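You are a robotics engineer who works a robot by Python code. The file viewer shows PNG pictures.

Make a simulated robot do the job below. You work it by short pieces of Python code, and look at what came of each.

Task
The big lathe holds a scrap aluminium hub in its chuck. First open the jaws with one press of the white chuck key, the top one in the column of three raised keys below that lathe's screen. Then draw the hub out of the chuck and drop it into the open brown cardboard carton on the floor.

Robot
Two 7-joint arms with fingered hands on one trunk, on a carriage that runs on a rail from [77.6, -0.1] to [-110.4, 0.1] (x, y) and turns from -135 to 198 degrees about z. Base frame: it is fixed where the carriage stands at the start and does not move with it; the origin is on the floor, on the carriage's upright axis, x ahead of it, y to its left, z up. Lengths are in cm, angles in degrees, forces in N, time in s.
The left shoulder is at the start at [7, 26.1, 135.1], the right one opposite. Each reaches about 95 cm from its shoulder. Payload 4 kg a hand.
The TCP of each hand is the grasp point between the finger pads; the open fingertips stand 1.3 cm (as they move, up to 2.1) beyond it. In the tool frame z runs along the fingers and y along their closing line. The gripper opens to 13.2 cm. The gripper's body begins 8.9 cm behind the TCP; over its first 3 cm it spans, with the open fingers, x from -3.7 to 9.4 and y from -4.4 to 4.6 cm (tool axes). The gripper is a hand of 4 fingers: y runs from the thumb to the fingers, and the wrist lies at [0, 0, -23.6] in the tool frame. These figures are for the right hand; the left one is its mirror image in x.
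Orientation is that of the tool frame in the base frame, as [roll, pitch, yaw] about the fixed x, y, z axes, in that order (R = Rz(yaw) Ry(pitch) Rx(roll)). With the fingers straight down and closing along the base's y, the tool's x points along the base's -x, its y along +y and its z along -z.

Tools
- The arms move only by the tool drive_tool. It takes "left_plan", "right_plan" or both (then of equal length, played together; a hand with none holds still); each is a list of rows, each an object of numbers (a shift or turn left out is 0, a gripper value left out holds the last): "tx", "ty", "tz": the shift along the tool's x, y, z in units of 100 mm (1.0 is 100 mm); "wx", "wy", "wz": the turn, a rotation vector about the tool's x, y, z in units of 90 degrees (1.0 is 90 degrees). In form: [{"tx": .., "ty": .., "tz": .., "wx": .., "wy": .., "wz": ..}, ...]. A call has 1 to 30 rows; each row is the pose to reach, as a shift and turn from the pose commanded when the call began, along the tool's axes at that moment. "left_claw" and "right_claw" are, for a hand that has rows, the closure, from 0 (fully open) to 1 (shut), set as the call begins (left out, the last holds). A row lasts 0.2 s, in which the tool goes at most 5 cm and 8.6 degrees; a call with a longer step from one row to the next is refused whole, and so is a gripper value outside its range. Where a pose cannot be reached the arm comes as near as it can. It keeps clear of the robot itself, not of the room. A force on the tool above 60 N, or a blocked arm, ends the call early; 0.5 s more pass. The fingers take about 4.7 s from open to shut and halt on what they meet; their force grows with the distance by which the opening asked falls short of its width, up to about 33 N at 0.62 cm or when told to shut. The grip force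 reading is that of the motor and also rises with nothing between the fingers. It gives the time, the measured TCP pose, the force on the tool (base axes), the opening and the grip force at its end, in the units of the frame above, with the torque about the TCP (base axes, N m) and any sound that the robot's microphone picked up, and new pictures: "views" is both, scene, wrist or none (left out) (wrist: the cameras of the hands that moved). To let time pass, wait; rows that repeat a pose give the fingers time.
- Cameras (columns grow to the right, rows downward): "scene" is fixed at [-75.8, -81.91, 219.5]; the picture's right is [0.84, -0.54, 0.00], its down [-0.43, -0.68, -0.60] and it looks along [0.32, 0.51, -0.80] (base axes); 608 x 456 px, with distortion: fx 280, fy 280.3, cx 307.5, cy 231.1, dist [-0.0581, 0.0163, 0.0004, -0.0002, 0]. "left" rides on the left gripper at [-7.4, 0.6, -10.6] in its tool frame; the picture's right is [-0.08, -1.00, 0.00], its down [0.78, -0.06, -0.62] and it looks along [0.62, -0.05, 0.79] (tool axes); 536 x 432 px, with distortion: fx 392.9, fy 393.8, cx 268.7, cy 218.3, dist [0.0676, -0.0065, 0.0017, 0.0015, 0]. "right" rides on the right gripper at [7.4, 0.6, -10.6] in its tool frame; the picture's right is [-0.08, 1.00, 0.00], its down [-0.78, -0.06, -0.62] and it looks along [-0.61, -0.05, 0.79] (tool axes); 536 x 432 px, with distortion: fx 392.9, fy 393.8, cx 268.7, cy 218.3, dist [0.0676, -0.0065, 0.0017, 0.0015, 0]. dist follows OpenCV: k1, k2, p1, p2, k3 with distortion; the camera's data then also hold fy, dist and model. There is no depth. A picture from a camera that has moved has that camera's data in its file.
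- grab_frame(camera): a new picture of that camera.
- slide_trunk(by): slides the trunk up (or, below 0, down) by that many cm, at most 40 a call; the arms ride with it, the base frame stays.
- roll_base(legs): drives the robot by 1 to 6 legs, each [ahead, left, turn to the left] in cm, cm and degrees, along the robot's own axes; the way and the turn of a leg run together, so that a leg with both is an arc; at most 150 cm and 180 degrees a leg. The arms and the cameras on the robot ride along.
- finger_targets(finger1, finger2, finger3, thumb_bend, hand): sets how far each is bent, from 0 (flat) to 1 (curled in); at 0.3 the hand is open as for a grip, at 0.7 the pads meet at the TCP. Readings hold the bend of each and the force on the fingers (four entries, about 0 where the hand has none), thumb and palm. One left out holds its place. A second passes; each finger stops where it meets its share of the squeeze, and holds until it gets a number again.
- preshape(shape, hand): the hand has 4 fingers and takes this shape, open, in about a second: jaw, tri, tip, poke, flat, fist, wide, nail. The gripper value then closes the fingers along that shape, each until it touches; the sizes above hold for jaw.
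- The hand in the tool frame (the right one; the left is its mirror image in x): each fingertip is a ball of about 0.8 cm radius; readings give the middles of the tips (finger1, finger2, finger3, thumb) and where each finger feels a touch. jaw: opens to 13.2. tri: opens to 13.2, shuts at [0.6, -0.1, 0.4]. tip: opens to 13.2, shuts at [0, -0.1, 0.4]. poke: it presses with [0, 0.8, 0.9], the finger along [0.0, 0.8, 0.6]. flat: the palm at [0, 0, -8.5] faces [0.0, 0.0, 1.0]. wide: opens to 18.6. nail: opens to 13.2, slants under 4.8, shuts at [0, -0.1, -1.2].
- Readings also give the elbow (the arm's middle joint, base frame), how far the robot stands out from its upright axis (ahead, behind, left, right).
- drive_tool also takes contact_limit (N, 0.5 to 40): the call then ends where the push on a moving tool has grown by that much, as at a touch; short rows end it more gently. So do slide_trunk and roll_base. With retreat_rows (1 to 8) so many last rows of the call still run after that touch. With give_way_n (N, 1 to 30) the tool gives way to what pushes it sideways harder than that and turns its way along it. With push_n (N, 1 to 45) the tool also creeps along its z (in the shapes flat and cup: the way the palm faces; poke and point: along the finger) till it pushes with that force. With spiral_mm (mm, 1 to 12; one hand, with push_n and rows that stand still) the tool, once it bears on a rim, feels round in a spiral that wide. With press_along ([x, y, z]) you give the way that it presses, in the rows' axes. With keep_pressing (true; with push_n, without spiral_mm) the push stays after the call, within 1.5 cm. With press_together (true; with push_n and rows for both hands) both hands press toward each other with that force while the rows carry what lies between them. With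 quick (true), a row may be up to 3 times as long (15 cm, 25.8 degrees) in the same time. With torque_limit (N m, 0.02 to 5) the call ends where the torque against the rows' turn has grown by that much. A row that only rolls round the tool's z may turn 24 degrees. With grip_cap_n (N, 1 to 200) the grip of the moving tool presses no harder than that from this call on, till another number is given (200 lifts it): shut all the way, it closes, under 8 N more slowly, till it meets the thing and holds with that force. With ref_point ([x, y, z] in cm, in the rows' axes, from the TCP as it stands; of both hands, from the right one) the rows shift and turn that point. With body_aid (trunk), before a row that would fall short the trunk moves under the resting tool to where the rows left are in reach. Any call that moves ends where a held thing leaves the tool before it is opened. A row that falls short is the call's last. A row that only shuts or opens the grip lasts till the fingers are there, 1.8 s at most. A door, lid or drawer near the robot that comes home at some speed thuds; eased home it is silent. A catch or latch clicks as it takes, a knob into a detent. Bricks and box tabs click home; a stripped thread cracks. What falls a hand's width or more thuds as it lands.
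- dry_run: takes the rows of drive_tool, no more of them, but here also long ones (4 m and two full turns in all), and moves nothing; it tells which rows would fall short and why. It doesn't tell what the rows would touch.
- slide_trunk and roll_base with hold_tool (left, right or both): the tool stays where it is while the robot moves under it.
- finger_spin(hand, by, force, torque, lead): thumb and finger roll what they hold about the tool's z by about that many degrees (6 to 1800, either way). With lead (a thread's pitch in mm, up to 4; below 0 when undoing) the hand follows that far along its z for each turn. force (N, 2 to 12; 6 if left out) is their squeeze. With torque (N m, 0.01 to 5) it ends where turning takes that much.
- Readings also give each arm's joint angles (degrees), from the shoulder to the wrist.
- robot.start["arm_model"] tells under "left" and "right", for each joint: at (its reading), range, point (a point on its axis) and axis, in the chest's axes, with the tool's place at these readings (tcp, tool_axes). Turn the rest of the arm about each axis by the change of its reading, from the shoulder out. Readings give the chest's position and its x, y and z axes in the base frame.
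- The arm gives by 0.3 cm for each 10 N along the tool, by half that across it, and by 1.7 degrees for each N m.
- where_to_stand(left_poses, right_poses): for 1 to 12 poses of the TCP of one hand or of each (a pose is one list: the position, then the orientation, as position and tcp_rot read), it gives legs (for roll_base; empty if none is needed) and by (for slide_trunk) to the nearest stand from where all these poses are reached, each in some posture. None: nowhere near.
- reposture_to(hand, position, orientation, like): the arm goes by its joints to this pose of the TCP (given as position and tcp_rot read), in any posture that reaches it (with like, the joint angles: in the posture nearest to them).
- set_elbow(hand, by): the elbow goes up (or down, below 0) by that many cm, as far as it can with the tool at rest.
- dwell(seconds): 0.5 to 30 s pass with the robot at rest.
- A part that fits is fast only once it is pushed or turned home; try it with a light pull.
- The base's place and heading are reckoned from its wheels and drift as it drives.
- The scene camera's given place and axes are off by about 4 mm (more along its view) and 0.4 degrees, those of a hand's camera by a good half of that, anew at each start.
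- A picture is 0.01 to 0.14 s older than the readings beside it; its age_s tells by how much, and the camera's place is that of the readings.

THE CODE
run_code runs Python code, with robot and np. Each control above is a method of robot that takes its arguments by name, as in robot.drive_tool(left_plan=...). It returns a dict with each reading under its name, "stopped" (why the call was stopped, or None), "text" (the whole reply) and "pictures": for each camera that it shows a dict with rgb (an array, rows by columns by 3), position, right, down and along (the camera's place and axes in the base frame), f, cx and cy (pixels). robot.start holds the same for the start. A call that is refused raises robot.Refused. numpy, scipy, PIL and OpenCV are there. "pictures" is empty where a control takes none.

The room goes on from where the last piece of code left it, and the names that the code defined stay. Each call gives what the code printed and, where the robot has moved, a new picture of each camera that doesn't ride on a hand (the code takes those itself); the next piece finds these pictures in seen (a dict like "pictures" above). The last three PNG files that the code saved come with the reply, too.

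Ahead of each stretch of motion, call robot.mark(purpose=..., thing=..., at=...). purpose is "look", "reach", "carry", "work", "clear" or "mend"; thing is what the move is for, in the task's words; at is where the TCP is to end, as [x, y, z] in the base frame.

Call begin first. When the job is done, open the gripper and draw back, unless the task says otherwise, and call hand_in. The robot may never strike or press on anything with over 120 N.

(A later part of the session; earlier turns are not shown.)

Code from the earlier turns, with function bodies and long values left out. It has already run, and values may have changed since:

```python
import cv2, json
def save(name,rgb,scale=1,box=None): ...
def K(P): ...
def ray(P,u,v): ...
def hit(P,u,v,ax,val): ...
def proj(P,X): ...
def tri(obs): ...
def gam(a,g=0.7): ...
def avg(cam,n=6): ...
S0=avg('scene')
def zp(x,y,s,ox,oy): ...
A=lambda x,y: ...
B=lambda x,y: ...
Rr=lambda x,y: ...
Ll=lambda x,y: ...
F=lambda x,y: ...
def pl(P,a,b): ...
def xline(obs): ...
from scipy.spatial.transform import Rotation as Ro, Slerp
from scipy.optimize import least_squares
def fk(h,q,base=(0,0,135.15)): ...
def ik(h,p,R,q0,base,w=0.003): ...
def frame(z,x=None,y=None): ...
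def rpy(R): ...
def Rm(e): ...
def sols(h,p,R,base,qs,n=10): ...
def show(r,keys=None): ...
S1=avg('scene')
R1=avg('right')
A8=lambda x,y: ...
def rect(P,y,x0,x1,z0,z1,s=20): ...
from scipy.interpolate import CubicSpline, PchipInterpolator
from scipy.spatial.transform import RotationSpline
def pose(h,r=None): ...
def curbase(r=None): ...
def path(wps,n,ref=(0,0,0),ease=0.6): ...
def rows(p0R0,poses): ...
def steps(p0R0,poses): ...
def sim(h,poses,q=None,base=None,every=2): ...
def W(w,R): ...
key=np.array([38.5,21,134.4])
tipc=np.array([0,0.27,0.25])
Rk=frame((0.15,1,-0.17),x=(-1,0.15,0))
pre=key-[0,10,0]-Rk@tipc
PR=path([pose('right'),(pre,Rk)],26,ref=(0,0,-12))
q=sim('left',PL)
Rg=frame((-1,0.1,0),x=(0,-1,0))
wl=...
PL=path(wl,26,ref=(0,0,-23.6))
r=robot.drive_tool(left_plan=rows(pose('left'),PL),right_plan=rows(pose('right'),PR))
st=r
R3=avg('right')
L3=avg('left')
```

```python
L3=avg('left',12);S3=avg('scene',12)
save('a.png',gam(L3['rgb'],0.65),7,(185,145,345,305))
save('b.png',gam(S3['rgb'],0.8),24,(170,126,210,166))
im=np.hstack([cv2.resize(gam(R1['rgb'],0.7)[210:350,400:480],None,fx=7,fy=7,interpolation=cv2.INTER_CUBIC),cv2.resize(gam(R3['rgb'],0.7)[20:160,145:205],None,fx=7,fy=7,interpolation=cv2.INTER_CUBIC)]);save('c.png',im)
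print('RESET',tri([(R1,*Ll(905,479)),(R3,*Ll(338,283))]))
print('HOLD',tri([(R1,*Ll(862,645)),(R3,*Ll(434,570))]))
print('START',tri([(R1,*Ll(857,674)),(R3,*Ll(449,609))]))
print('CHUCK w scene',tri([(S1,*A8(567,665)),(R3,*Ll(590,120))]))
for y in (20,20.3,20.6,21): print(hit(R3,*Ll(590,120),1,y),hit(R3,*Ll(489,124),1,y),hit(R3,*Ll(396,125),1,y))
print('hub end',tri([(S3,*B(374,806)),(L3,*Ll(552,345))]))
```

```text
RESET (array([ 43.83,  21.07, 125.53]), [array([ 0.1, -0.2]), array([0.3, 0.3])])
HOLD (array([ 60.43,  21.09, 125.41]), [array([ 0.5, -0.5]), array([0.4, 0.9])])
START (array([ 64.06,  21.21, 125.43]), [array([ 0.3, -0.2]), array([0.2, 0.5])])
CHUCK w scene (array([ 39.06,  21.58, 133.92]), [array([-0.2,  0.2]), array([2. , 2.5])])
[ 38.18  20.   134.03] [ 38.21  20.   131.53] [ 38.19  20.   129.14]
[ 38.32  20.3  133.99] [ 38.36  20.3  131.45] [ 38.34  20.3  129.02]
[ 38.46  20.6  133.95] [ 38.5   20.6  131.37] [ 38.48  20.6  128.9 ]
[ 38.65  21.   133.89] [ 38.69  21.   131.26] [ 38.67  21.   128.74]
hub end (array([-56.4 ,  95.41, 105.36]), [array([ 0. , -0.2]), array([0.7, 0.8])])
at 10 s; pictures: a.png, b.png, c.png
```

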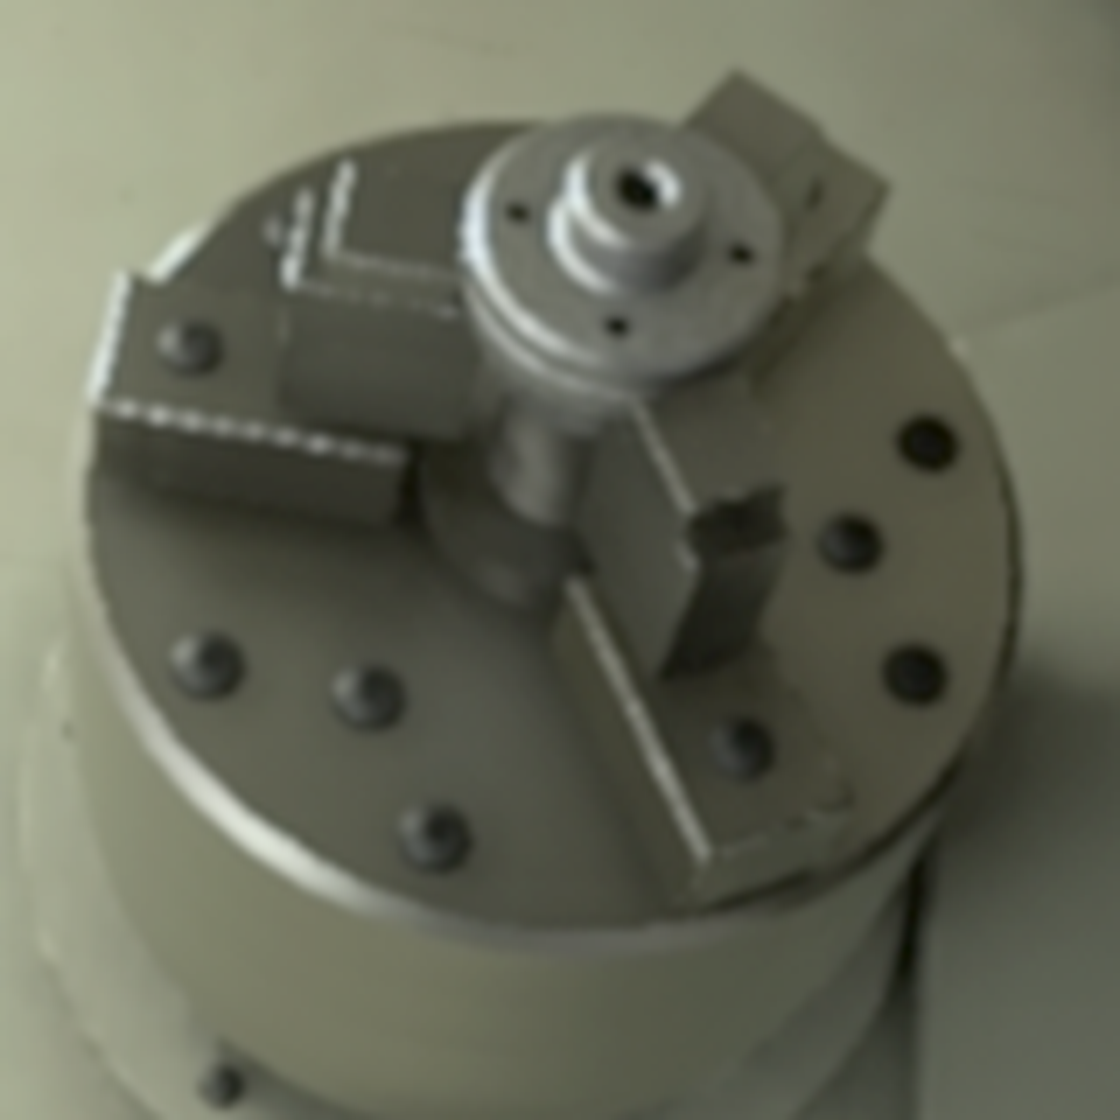

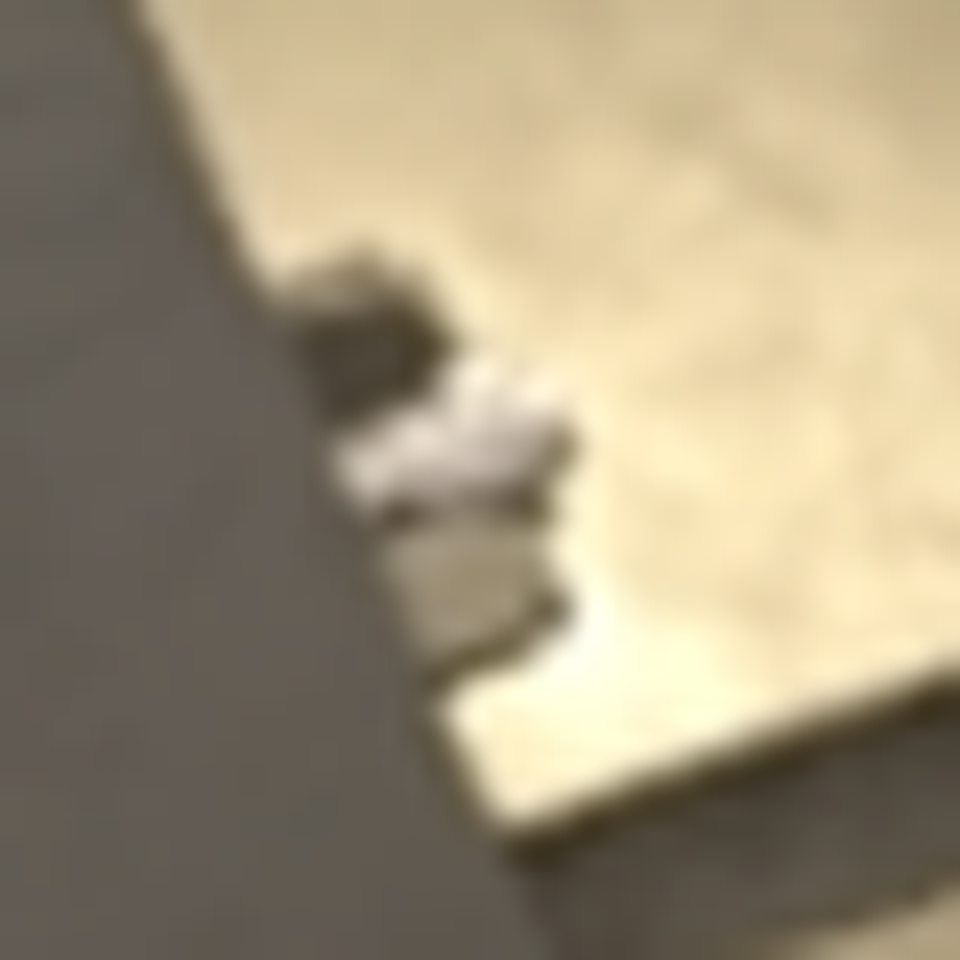

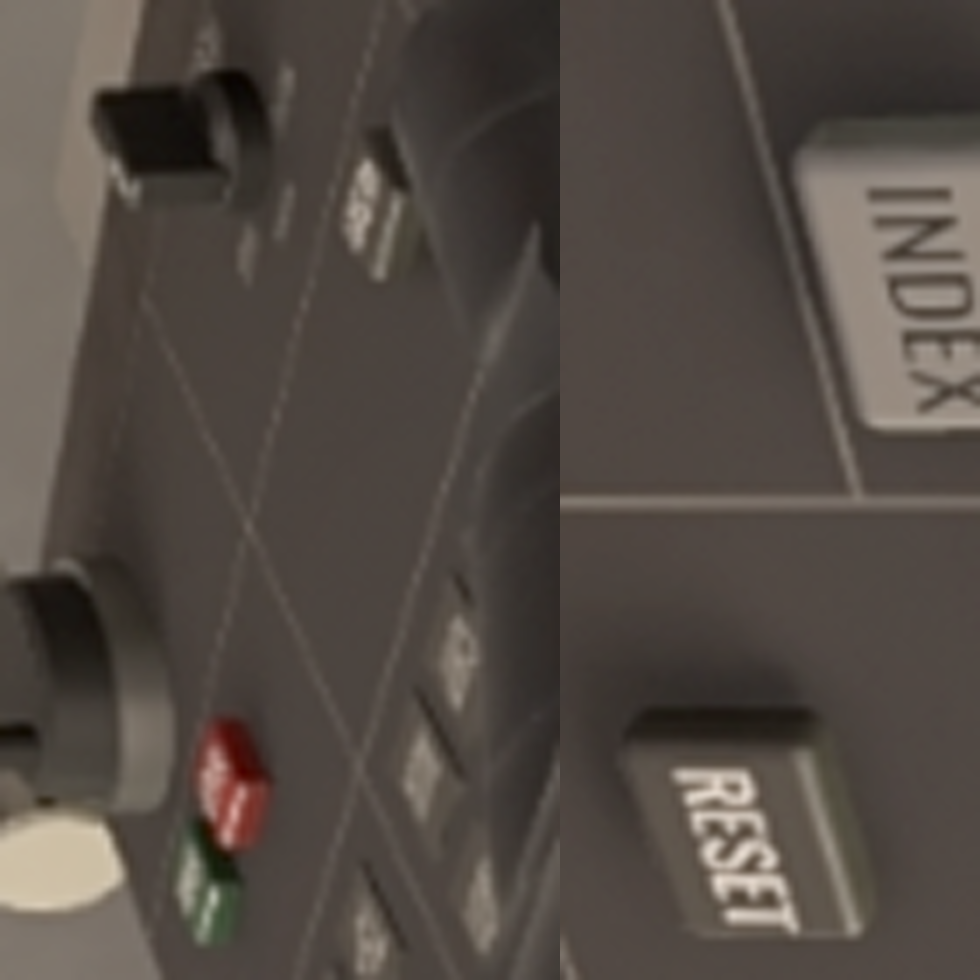

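```python
key=np.array([38.68,21.05,133.9]);tipc=np.array([0,0.08,0.35])
Rk=pose('right')[1]
touch=key-[0,0.85,0]-Rk@tipc
p1=touch-[0,0.9,0]
robot.mark(purpose='reach',thing='white chuck key',at=[float(v) for v in p1])
r=robot.drive_tool(right_plan=rows(pose('right'),path([pose('right'),(p1,Rk)],7,ease=0.9))); st=r
show(r,['right_']);print(touch)
R4=avg('right')
im=cv2.resize(gam(R4['rgb'],0.75),None,fx=2,fy=2,interpolation=cv2.INTER_CUBIC)
for X in [key,[38.7,21.05,131.25],[38.7,21.05,128.72]]:
    u=proj(R4,X)[0];cv2.circle(im,tuple(int(x) for x in (u+.5)*2),4,(255,0,0),-1)
save('a.png',im)
```

```text
stopped None
right_position [38.43, 19.15, 134.2]
right_tcp_rot [99.5, 0.1, 171.4]
right_force [-0.4, -0.7, -0.4]
right_ft_torque [0.02, -0.02, 0.03]
right_finger_gap 0.0
right_grasp_force 0.1
right_shape poke
right_bend [0.8, 0.8, 0.8, 0.35]
right_finger forces [0.0, 0.1, 0.0, 0.0, 0.0, 0.1]
right_fingertips [[2.29, 1.06, -3.28], [-0.02, 1.1, -3.31], [-2.33, 1.08, -3.34], [0.02, -0.05, 0.26]]
right_joint angles [84.7, 8.2, -69.1, 73.3, 116.1, -33.4, -36.0]
right_elbow [11.98, -28.82, 132.54]
[ 38.63  19.85 133.88]
at 12 s; pictures: scene, a.png
```

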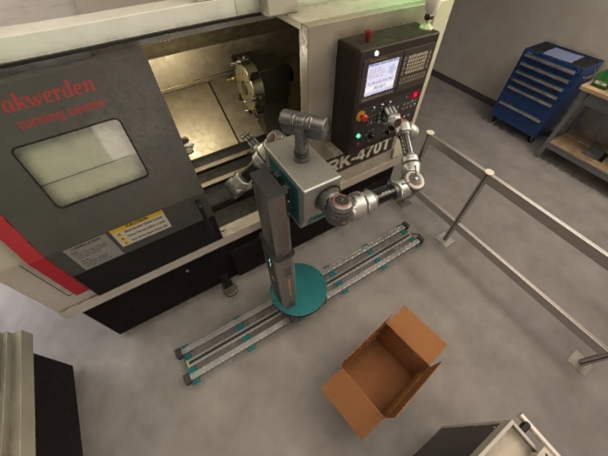

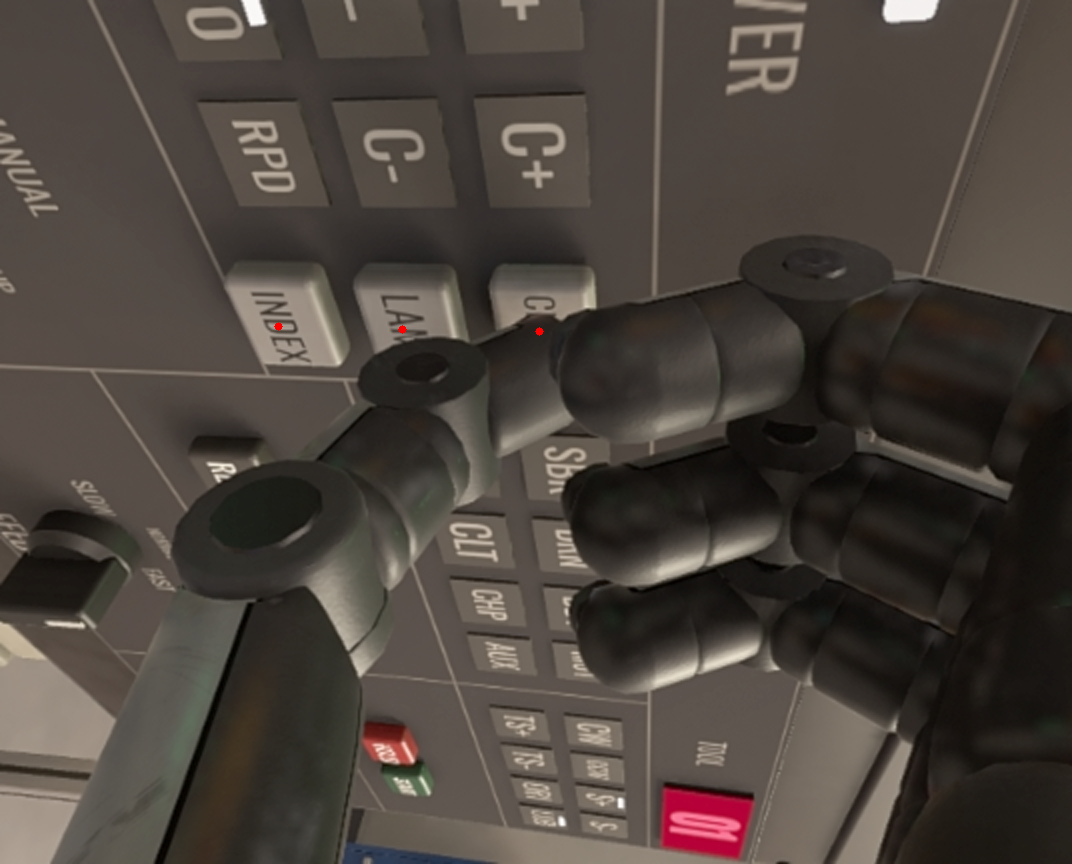

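```python
p0,Rk=pose('right')
Lb=avg('left',8)
ps=[]
for i in range(1,13):
    f=min(1,i/3); ps.append((p0+np.array([0.15*f,0.15*i,-0.25*f]),Rk))
e=ps[-1][0]
for d in (0.8,2.5,5,7.5,9): ps.append((e-[0,d,0],Rk))
robot.mark(purpose='work',thing='white chuck key',at=[38.6,20.3,133.9])
r=robot.drive_tool(right_plan=rows((p0,Rk),ps),contact_limit=8,retreat_rows=5); st=r
print(r['text'])
L5=avg('left',8);R5=avg('right');S5=avg('scene',10)
im=np.hstack([cv2.resize(gam(P['rgb'],0.65)[145:295,185:340],None,fx=5,fy=5,interpolation=cv2.INTER_CUBIC) for P in (Lb,L5)]);save('a.png',im)
save('b.png',gam(R5['rgb']),1.5)
im=np.hstack([cv2.resize(P['rgb'][20:160,335:445],None,fx=7,fy=7,interpolation=cv2.INTER_CUBIC) for P in (S3,S5)]);save('c.png',im)
```

```text
clock: 16.1
left_position: [-26.43, 70.9, 108.2]
left_tcp_rot: [87.2, 5.8, -159.4]
left_force: [-1.0, 0.5, -0.2]
left_ft_torque: [-0.02, 0.01, 0.01]
left_finger_gap: 13.18
left_grasp_force: 0.0
left_shape: jaw
left_bend: [0.3, 0.3, 0.3, 0.3]
left_finger forces: [0.1, 0.1, 0.1, 0.1, 0.0, 0.1]
left_fingertips: [[-2.39, 7.45, 0.57], [-0.05, 7.4, 0.43], [2.27, 7.4, 0.49], [-0.13, -7.63, 0.38]]
left_joint angles: [-47.4, 13.1, 31.7, 118.5, -60.9, -91.8, 105.2]
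left_elbow: [-49.08, 36.63, 108.52]
right_position: [38.77, 11.03, 133.59]
right_tcp_rot: [99.5, 0.1, 171.4]
right_force: [0.3, 0.4, 0.4]
right_ft_torque: [-0.03, -0.01, 0.0]
right_finger_gap: 0.0
right_grasp_force: 0.1
right_shape: poke
right_bend: [0.8, 0.8, 0.8, 0.34]
right_finger forces: [0.1, 0.0, 0.0, 0.0, 0.1, 0.0]
right_fingertips: [[2.29, 1.06, -3.28], [-0.02, 1.1, -3.31], [-2.33, 1.08, -3.34], [-0.05, -0.08, 0.39]]
right_joint angles: [82.6, 18.3, -66.9, 79.9, 120.3, -36.8, -39.6]
right_elbow: [10.74, -35.37, 131.66]
right joints allow a turn about the tool's z of: [240.0, -140.0]
a touch in row 11; it went on from row 13
trunk travel left (down, up): [-82.8, 11.2]
robot x, y, heading: [-31.72, 0.55, -0.6]
stands out: [130.5, 99.7, 73.2, 43.1]
chest position: [-31.86, 0.07, 134.89]
chest axes: [[0.9999, -0.012, 0.0], [0.012, 0.9999, 0.0001], [0.0, -0.0001, 1.0]]
heard: click
at 16 s; pictures: scene, a.png, b.png, c.png
```

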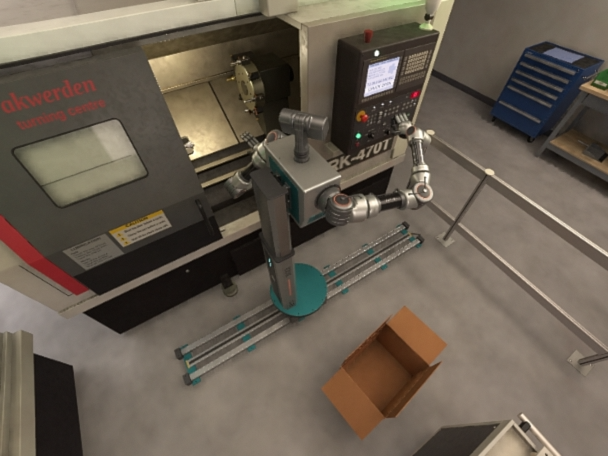

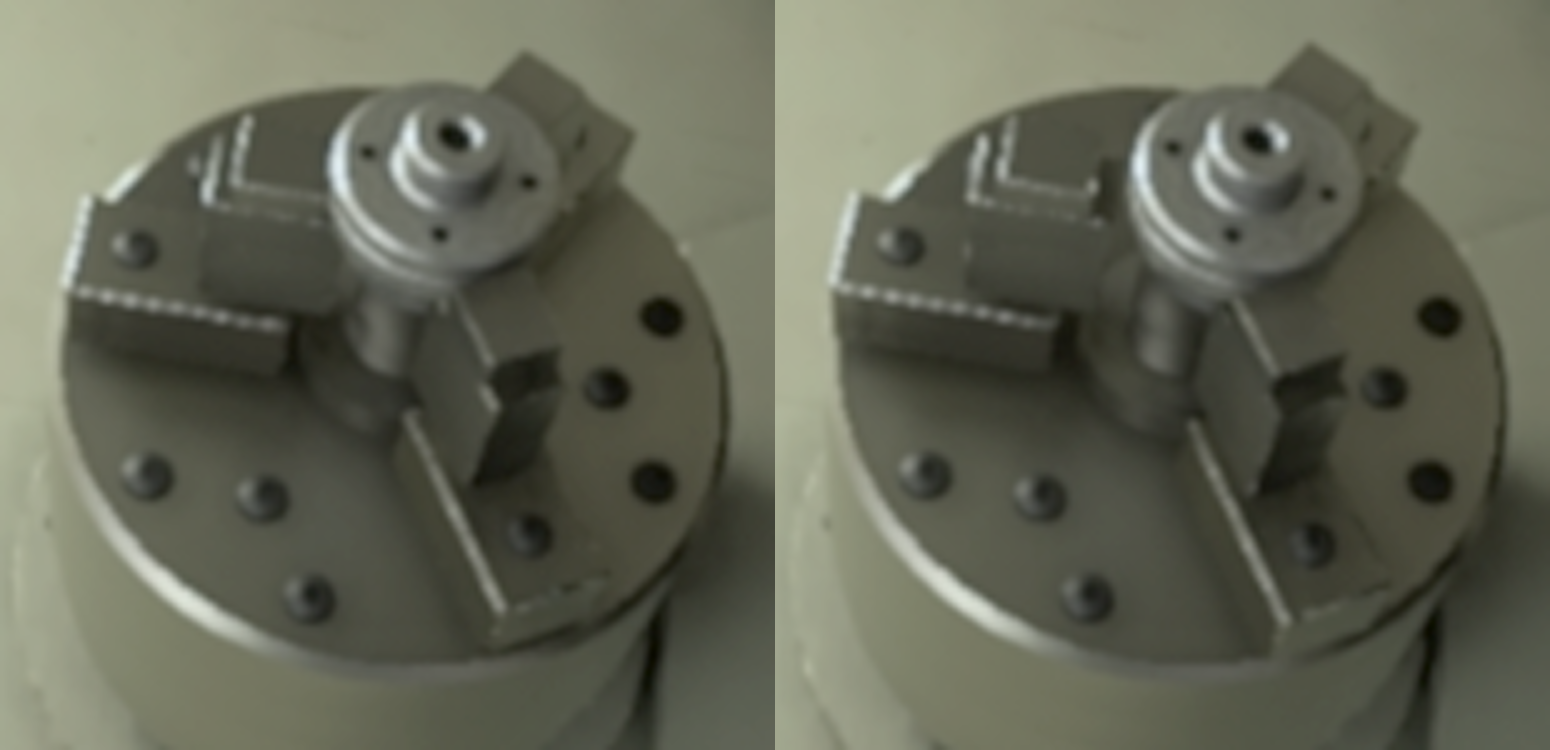

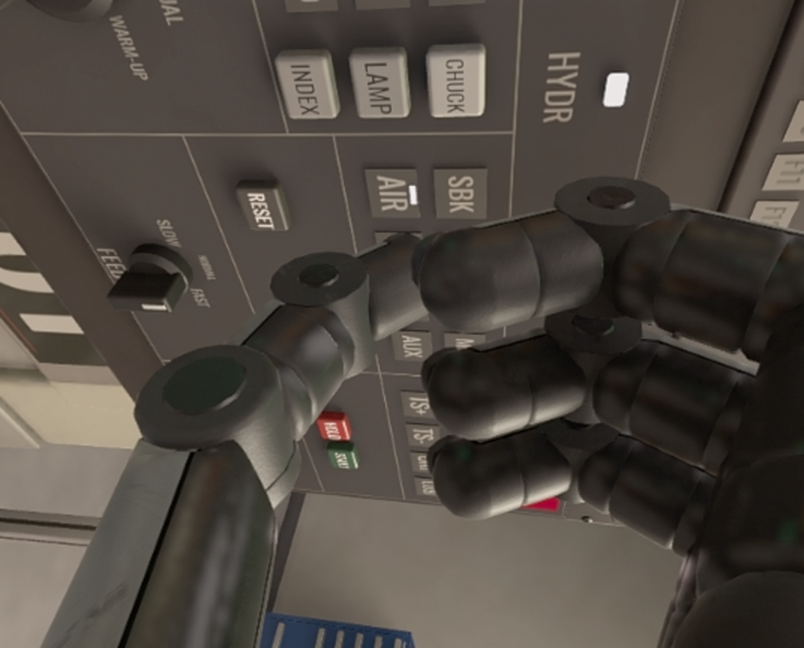

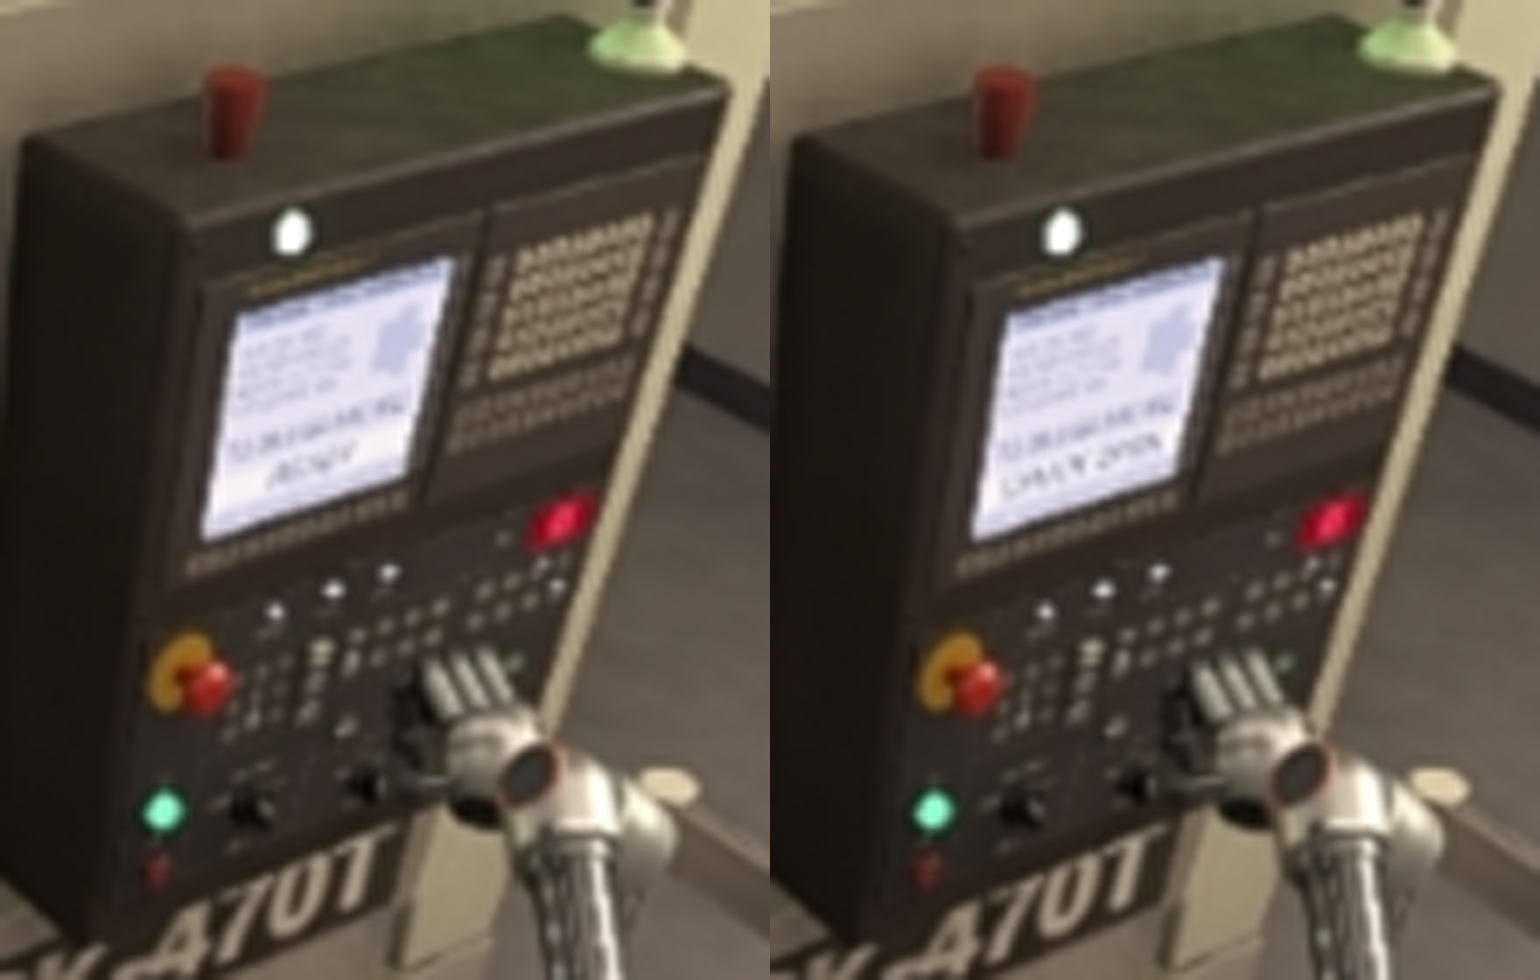

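```python
Z=lambda x,y:zp(x,y,7,185,145)
def fitc(P,pts,x,conv):
    Q=np.array([hit(P,*conv(*p),0,x)[1:] for p in pts])
    s=least_squares(lambda c:np.linalg.norm(Q-c[:2],axis=1)-c[2],np.r_[Q.mean(0),3]);return s.x,np.abs(s.fun).max()
ch=[(85,500),(130,700),(230,830),(350,900),(560,945),(700,920),(900,815),(1000,680),(1022,560),(990,400),(900,280),(470,122),(330,150),(220,210)]
for x in (-66,-68,-70): print('chuck',x,fitc(L3,ch,x,Z))
fl=[(468,235),(490,160),(550,120),(620,113),(690,130),(760,190),(787,260),(760,335),(650,382),(560,355),(490,295)]
for x in (-57,-58,-59,-60): print('flange',x,fitc(L3,fl,x,Z))
bo=[(570,195),(600,147),(650,138),(705,190),(690,232),(640,248),(590,230)]
for x in (-55,-56,-57,-58): print('boss',x,fitc(L3,bo,x,Z))
for x in (-58,-59,-60,-61): print('jawtop',x,hit(L3,*Z(330,250),0,x),hit(L3,*Z(347,165),0,x),hit(L3,*Z(290,280),0,x))
print('shank end',[hit(L3,*Z(535,522),1,y) for y in (94,94.5)])
Rg=frame((-1,0.1,0),x=(0,-1,0))
for zt in (135,125,118):
    print('trunk',zt);sim('left',path([pose('left'),(np.array([-56.5,95.3,104.6]),Rg)],10,ref=(0,0,-23.6)),base=(-31.8,-0.7,zt),every=9)
```

```text
chuck -66 (array([ 94.67, 105.52,  10.19]), np.float64(0.25104245692759264))
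chuck -68 (array([ 95.92, 105.38,  10.59]), np.float64(0.26109420687728147))
chuck -70 (array([ 97.17, 105.25,  11.  ]), np.float64(0.27114595684607323))
flange -57 (array([ 94.82, 105.46,   3.03]), np.float64(0.09457870624222808))
flange -58 (array([ 95.58, 105.37,   3.11]), np.float64(0.09688832053220597))
flange -59 (array([ 96.34, 105.29,   3.18]), np.float64(0.09919793483369865))
flange -60 (array([ 97.11, 105.21,   3.26]), np.float64(0.10150754912994886))
boss -55 (array([ 94.4 , 105.57,   1.24]), np.float64(0.06362541048345505))
boss -56 (array([ 95.2 , 105.48,   1.27]), np.float64(0.06525892550999357))
boss -57 (array([ 95.99, 105.39,   1.3 ]), np.float64(0.0668924405407878))
boss -58 (array([ 96.78, 105.31,   1.33]), np.float64(0.0685259555599238))
jawtop -58 [-58.    94.14 110.91] [-58.    96.17 110.91] [-58.    93.3  111.53]
jawtop -59 [-59.    94.87 110.96] [-59.    96.95 110.96] [-59.    94.01 111.59]
jawtop -60 [-60.    95.6  111.01] [-60.    97.73 111.  ] [-60.    94.72 111.65]
jawtop -61 [-61.    96.33 111.05] [-61.    98.51 111.05] [-61.    95.43 111.71]
shank end [array([-66.15,  94.  , 105.9 ]), array([-66.97,  94.5 , 105.86])]
trunk 135
0 e0.00 [-47.  14.  34. 116. -59. -92. 105.] el [-49.  37. 109.] wr [-19.  51. 107.] tcp [-28.  72. 108.] cam [-17.  66. 109.]
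9 e1.88 [-30.  66. -38.  20.  60. -81. 129.] el [-30.  59. 119.] wr [-33.  91. 106.] tcp [-56.  95. 105.] cam [-45. 102. 105.]
trunk 125
0 e0.01 [-50.  18.  42. 130. -51. -97.  92.] el [-50.  40. 101.] wr [-19.  51. 107.] tcp [-28.  72. 108.] cam [-17.  66. 109.]
9 e0.09 [-31.  61.  52.  16. -25. -85. 109.] el [-31.  60. 110.] wr [-33.  93. 105.] tcp [-56.  95. 105.] cam [-45. 102. 105.]
trunk 118
0 e0.02 [ -51.   23.   50.  137.  -45. -102.   83.] el [-49.  43.  96.] wr [-19.  51. 107.] tcp [-28.  72. 108.] cam [-17.  66. 109.]
9 e0.02 [-45.  59.  66.  32. -25. -93. 100.] el [-35.  59. 105.] wr [-33.  93. 105.] tcp [-56.  95. 105.] cam [-45. 102. 105.]
at 16 s; pictures: none, as the robot has not moved
```

```python
L5=avg('left',16)
def enh(a,lo=10,hi=150): return (np.clip((a.astype(float).mean(2)-lo)/(hi-lo),0,1)**0.7*255).astype(np.uint8)
im=np.hstack([cv2.resize(enh(P['rgb'])[152:240,232:304],None,fx=11,fy=11,interpolation=cv2.INTER_CUBIC) for P in (L3,L5)]);save('a.png',im)
```

```text
at 16 s; pictures: a.png
```

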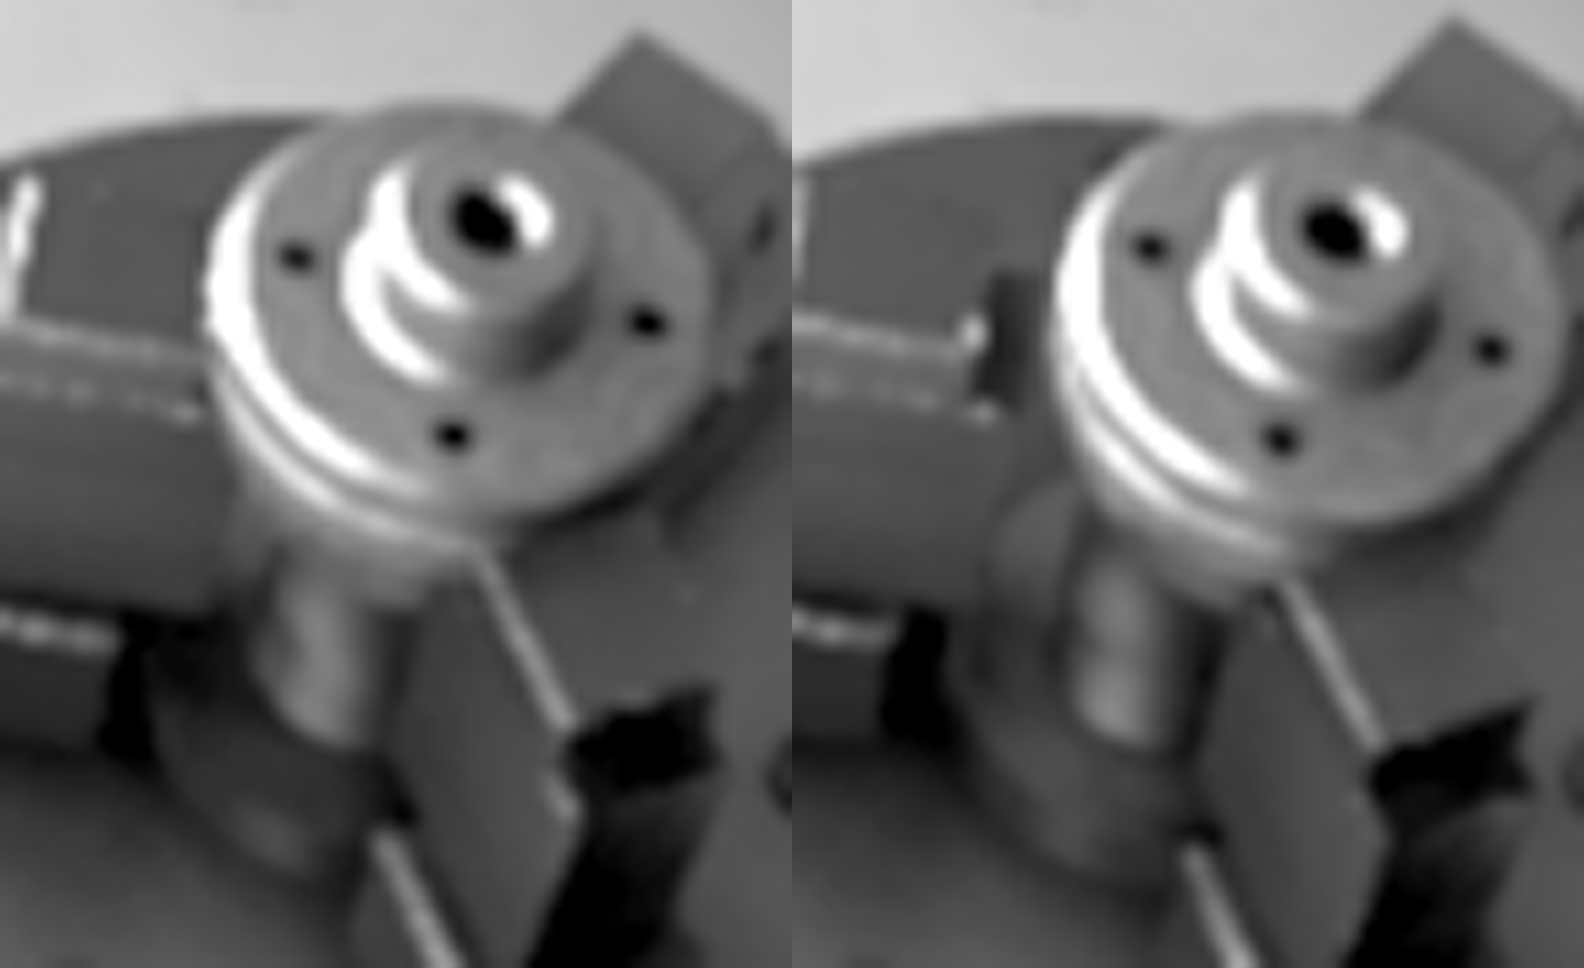

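```python
Rmid=frame((-0.68,0.73,0),x=(-0.73,-0.68,0))
PL=path([pose('left'),W((-25,68,105.5),Rmid)],12,ref=(0,0,-23.6),ease=0.8)
Rrest=frame((0.6,0.75,-0.2),x=(-0.75,0.6,0))
PR=path([pose('right'),(np.array([26,-9,130.]),Rrest)],12,ease=0.8)
print(steps(pose('left'),PL),steps(pose('right'),PR))
sim('left',PL,every=6);sim('right',PR,every=6)
d=robot.dry_run(left_plan=rows(pose('left'),PL),right_plan=rows(pose('right'),PR))['text'];print(d)
if d.startswith('every row is in reach'):
    robot.mark(purpose='reach',thing='scrap aluminium hub',at=[float(v) for v in PL[-1][0]])
    r=robot.drive_tool(left_plan=rows(pose('left'),PL),right_plan=rows(pose('right'),PR),left_claw=0.5); st=r
    show(r,['left_','right_position','right_elbow','chest p'])
    L6=avg('left',10)
    save('a.png',gam(L6['rgb'],0.7),2)
```

```text
(np.float64(2.4884531475226797), np.float64(2.7970548580747243)) (np.float64(2.8875708201383867), np.float64(3.6232594791099095))
0 e0.00 [-47.  13.  32. 118. -60. -92. 105.] el [-49.  37. 109.] wr [-18.  49. 107.] tcp [-27.  71. 108.] cam [-16.  64. 109.]
6 e0.00 [-47.  18.  44. 103. -49. -89. 105.] el [-48.  40. 109.] wr [-22.  60. 106.] tcp [-35.  80. 106.] cam [-23.  75. 107.]
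11 e0.00 [-45.  23.  49.  90. -43. -88. 105.] el [-47.  43. 110.] wr [-25.  68. 105.] tcp [-41.  85. 106.] cam [-28.  83. 106.]
0 e0.00 [ 83.  20. -68.  82. 120. -35. -38.] el [ 11. -36. 132.] wr [ 35. -13. 137.] tcp [ 38.  10. 133.] cam [ 29.   1. 136.]
6 e0.02 [ 73.  44. -73. 120.  56. -24.  26.] el [  3. -50. 127.] wr [ 20. -22. 136.] tcp [ 31.  -1. 131.] cam [ 20.  -7. 134.]
11 e0.00 [ 58.  54. -62. 135.  35. -34.  43.] el [ -4. -55. 123.] wr [ 12. -27. 135.] tcp [ 26.  -9. 130.] cam [ 14. -12. 133.]
every row is in reach
left fingertips at the last pose, as now bent (base frame): [[-39.8, 87.2, 112.9], [-41.5, 85.6, 112.9], [-43.2, 84.1, 112.9], [-41.4, 85.6, 97.9]]
right fingertips at the last pose, as now bent (base frame): [[22.2, -9.9, 131.9], [24.0, -11.3, 131.9], [25.8, -12.7, 131.9], [26.1, -8.7, 130.0]]
stopped None
left_position [-41.1, 85.34, 105.44]
left_tcp_rot [90.0, 0.0, -137.2]
left_force [0.0, 0.2, -0.4]
left_ft_torque [0.01, 0.0, 0.04]
left_finger_gap 6.49
left_grasp_force 0.1
left_shape jaw
left_bend [0.5, 0.5, 0.5, 0.5]
left_finger forces [0.0, 0.1, 0.0, 0.0, 0.1, 0.1]
left_fingertips [[-2.36, 4.06, 0.5], [0.05, 3.97, 0.49], [2.31, 4.0, 0.55], [0.05, -4.24, 0.41]]
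left_joint angles [-45.1, 22.5, 49.1, 89.9, -43.3, -87.1, 105.1]
left_elbow [-46.68, 42.98, 109.89]
right_position [25.89, -9.09, 130.16]
right_elbow [-4.6, -55.93, 126.12]
chest position [-31.88, 0.05, 134.88]
at 19 s; pictures: scene, a.png
```

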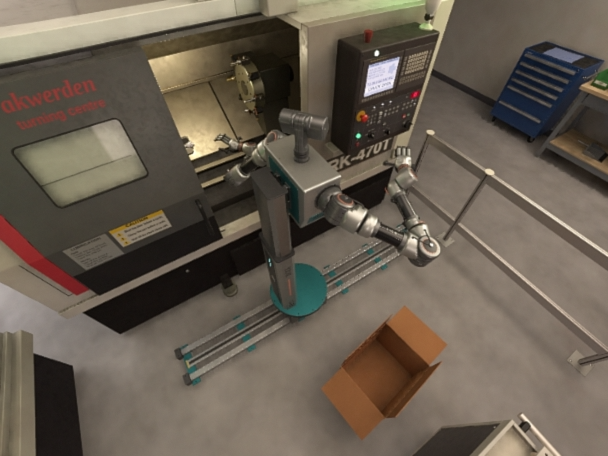

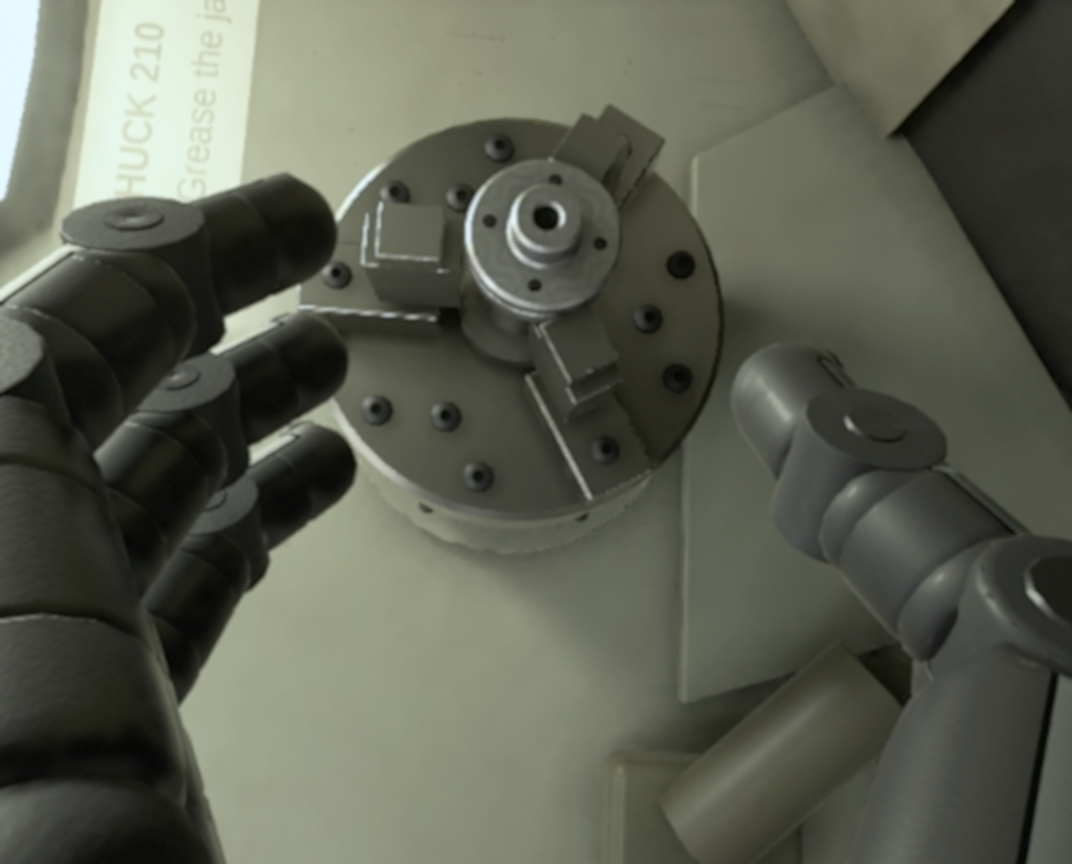

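```python
robot.mark(purpose='reach',thing='scrap aluminium hub',at=[float(v) for v in pose('left')[0]])
r=robot.slide_trunk(by=-24,hold_tool='left'); st=r
show(r,['left_p','left_t','left_j','left_e','left_force','right_position','right_elbow','chest p'])
L7=avg('left',10)
save('a.png',gam(L6['rgb'],0.65),8,(205,45,335,190))
save('b.png',gam(L5['rgb'],0.65),12,(240,150,310,220))
```

```text
stopped None
left_position [-41.05, 85.42, 105.53]
left_tcp_rot [90.0, 0.0, -137.3]
left_force [-1.0, 0.1, 1.2]
left_joint angles [-56.6, 30.7, 73.6, 112.4, -27.4, -97.8, 77.7]
left_elbow [-48.99, 48.22, 93.47]
right_position [25.84, -9.1, 106.23]
right_elbow [-4.52, -55.89, 101.99]
chest position [-31.76, 0.33, 111.02]
at 23 s; pictures: scene, a.png, b.png
```

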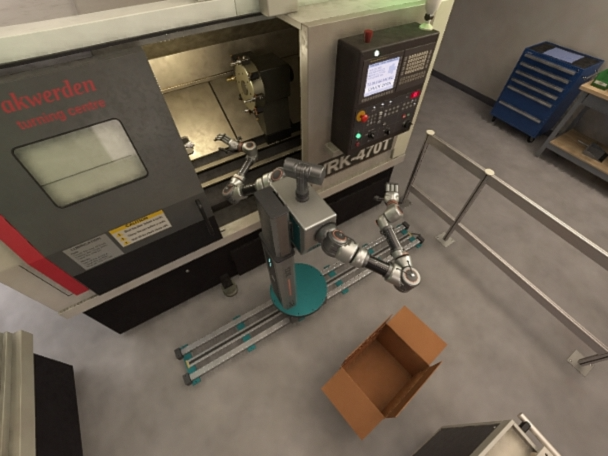

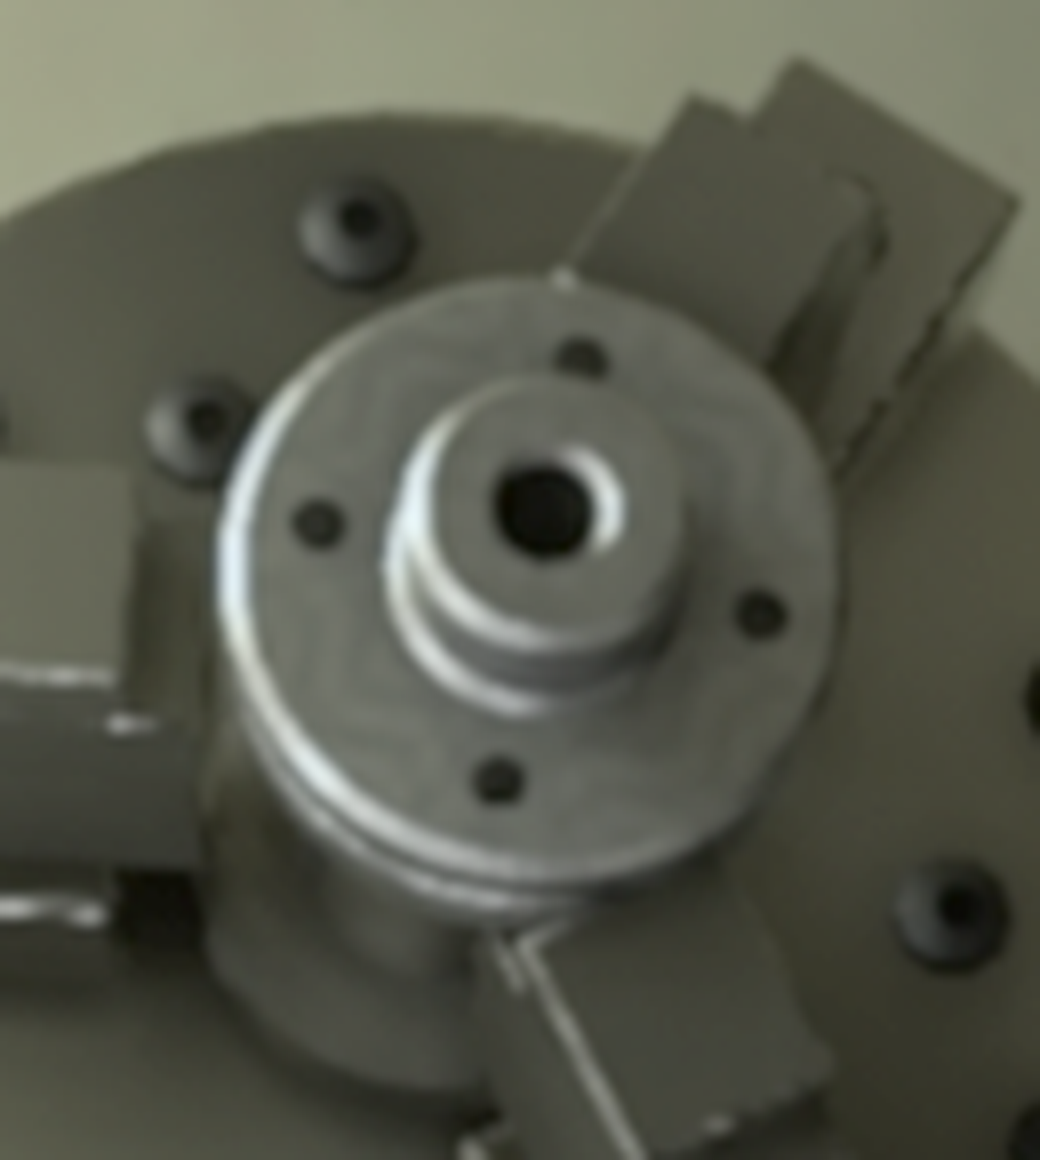

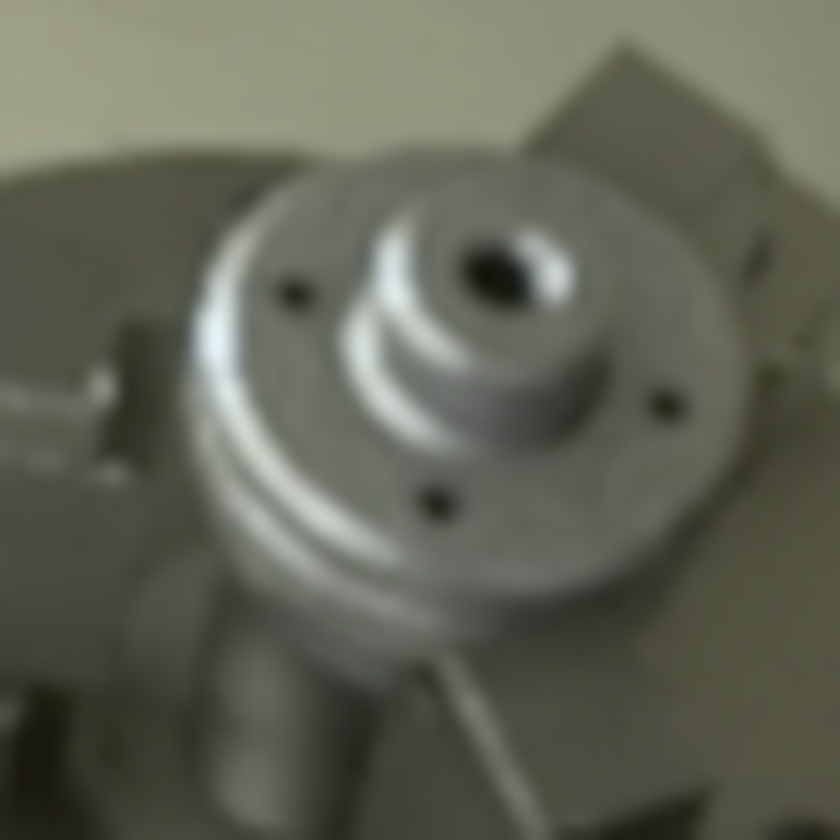

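```python
a6=lambda x,y:zp(x,y,8,205,45); a5=lambda x,y:zp(x,y,12,240,150)
obs={'h1':[(L6,*a6(319,524)),(L5,*a5(295,293))],'h2':[(L6,*a6(761,615)),(L5,*a5(666,405))],'h3':[(L6,*a6(499,781)),(L5,*a5(438,503))],'bore':[(L6,*a6(555,508)),(L5,*a5(512,270))],'jawin':[(L6,*a6(118,680)),(L5,*a5(100,412))]}
for k,o in obs.items(): print(k,tri(o))
for x in (-57.5,-58,-58.5):
    print(x,fitc(L6,[(218,570),(310,360),(540,275),(750,360),(840,570),(760,790),(540,878),(310,790)],x,a6))
for x in (-56,-56.5,-57):
    print(x,fitc(L6,[(405,510),(450,410),(550,372),(650,410),(688,510),(650,612),(550,655),(445,612)],x,a6))
for yaw in (0,0.05,0.1):
    Rg=frame((-1,yaw,0),x=(0,-1,0))
    PL=path([pose('left'),(np.array([-51,95.5,104.7]),Rg)],12,ref=(0,0,-23.6))+[(np.array([-54,95.5,104.7]),Rg),(np.array([-56.7,95.5,104.7]),Rg)]
    print(yaw,robot.dry_run(left_plan=rows(pose('left'),PL))['text'])
    sim('left',PL,every=13)
```

```text
h1 (array([-56.84,  95.26, 106.88]), [array([0.4, 0.1]), array([-0.2, -0.1])])
h2 (array([-56.98,  94.76, 102.65]), [array([ 0., -0.]), array([-0.,  0.])])
h3 (array([-56.96,  92.92, 105.04]), [array([0.4, 0.1]), array([-0.2, -0. ])])
bore (array([-55.32,  94.89, 104.72]), [array([0.5, 0.1]), array([-0.3, -0.1])])
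jawin (array([-57.87,  93.98, 108.75]), [array([0.4, 0.1]), array([-0.2, -0.1])])
-57.5 (array([ 95.23, 104.83,   3.05]), np.float64(0.05085152351393685))
-58 (array([ 95.45, 104.81,   3.11]), np.float64(0.05173191687452272))
-58.5 (array([ 95.67, 104.79,   3.16]), np.float64(0.05261231023482438))
-56 (array([ 95.17, 104.79,   1.34]), np.float64(0.0474210345127144))
-56.5 (array([ 95.4 , 104.76,   1.37]), np.float64(0.04828701377578404))
-57 (array([ 95.63, 104.74,   1.39]), np.float64(0.04915299303679266))
0 every row is in reach
left fingertips at the last pose, as now bent (base frame): [[-57.3, 97.6, 108.6], [-57.3, 95.3, 108.6], [-57.3, 93.0, 108.6], [-57.2, 95.3, 100.4]]
0 e0.00 [-56.  32.  74. 110. -27. -98.  78.] el [-49.  49.  94.] wr [-25.  69. 105.] tcp [-42.  86. 105.] cam [-29.  84. 106.]
13 e0.01 [-52.  69.  68.  20. -17. -93.  98.] el [-32.  62. 104.] wr [-33.  95. 105.] tcp [-57.  96. 105.] cam [-46. 103. 105.]
0.05 every row is in reach
left fingertips at the last pose, as now bent (base frame): [[-57.2, 97.7, 108.6], [-57.3, 95.4, 108.6], [-57.4, 93.1, 108.6], [-57.2, 95.4, 100.4]]
0 e0.00 [-56.  32.  74. 110. -27. -98.  78.] el [-49.  49.  94.] wr [-25.  69. 105.] tcp [-42.  86. 105.] cam [-29.  84. 106.]
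13 e0.00 [-55.  64.  73.  31. -20. -95.  95.] el [-35.  61. 102.] wr [-33.  94. 105.] tcp [-57.  96. 105.] cam [-46. 102. 105.]
0.1 every row is in reach
left fingertips at the last pose, as now bent (base frame): [[-57.1, 97.7, 108.6], [-57.3, 95.4, 108.6], [-57.5, 93.1, 108.6], [-57.2, 95.4, 100.4]]
0 e0.00 [-57.  32.  74. 110. -27. -98.  78.] el [-49.  49.  94.] wr [-25.  69. 105.] tcp [-42.  86. 105.] cam [-29.  84. 106.]
13 e0.00 [-56.  60.  76.  38. -22. -96.  93.] el [-37.  60. 101.] wr [-33.  93. 105.] tcp [-57.  96. 105.] cam [-45. 102. 105.]
at 23 s; pictures: scene
```

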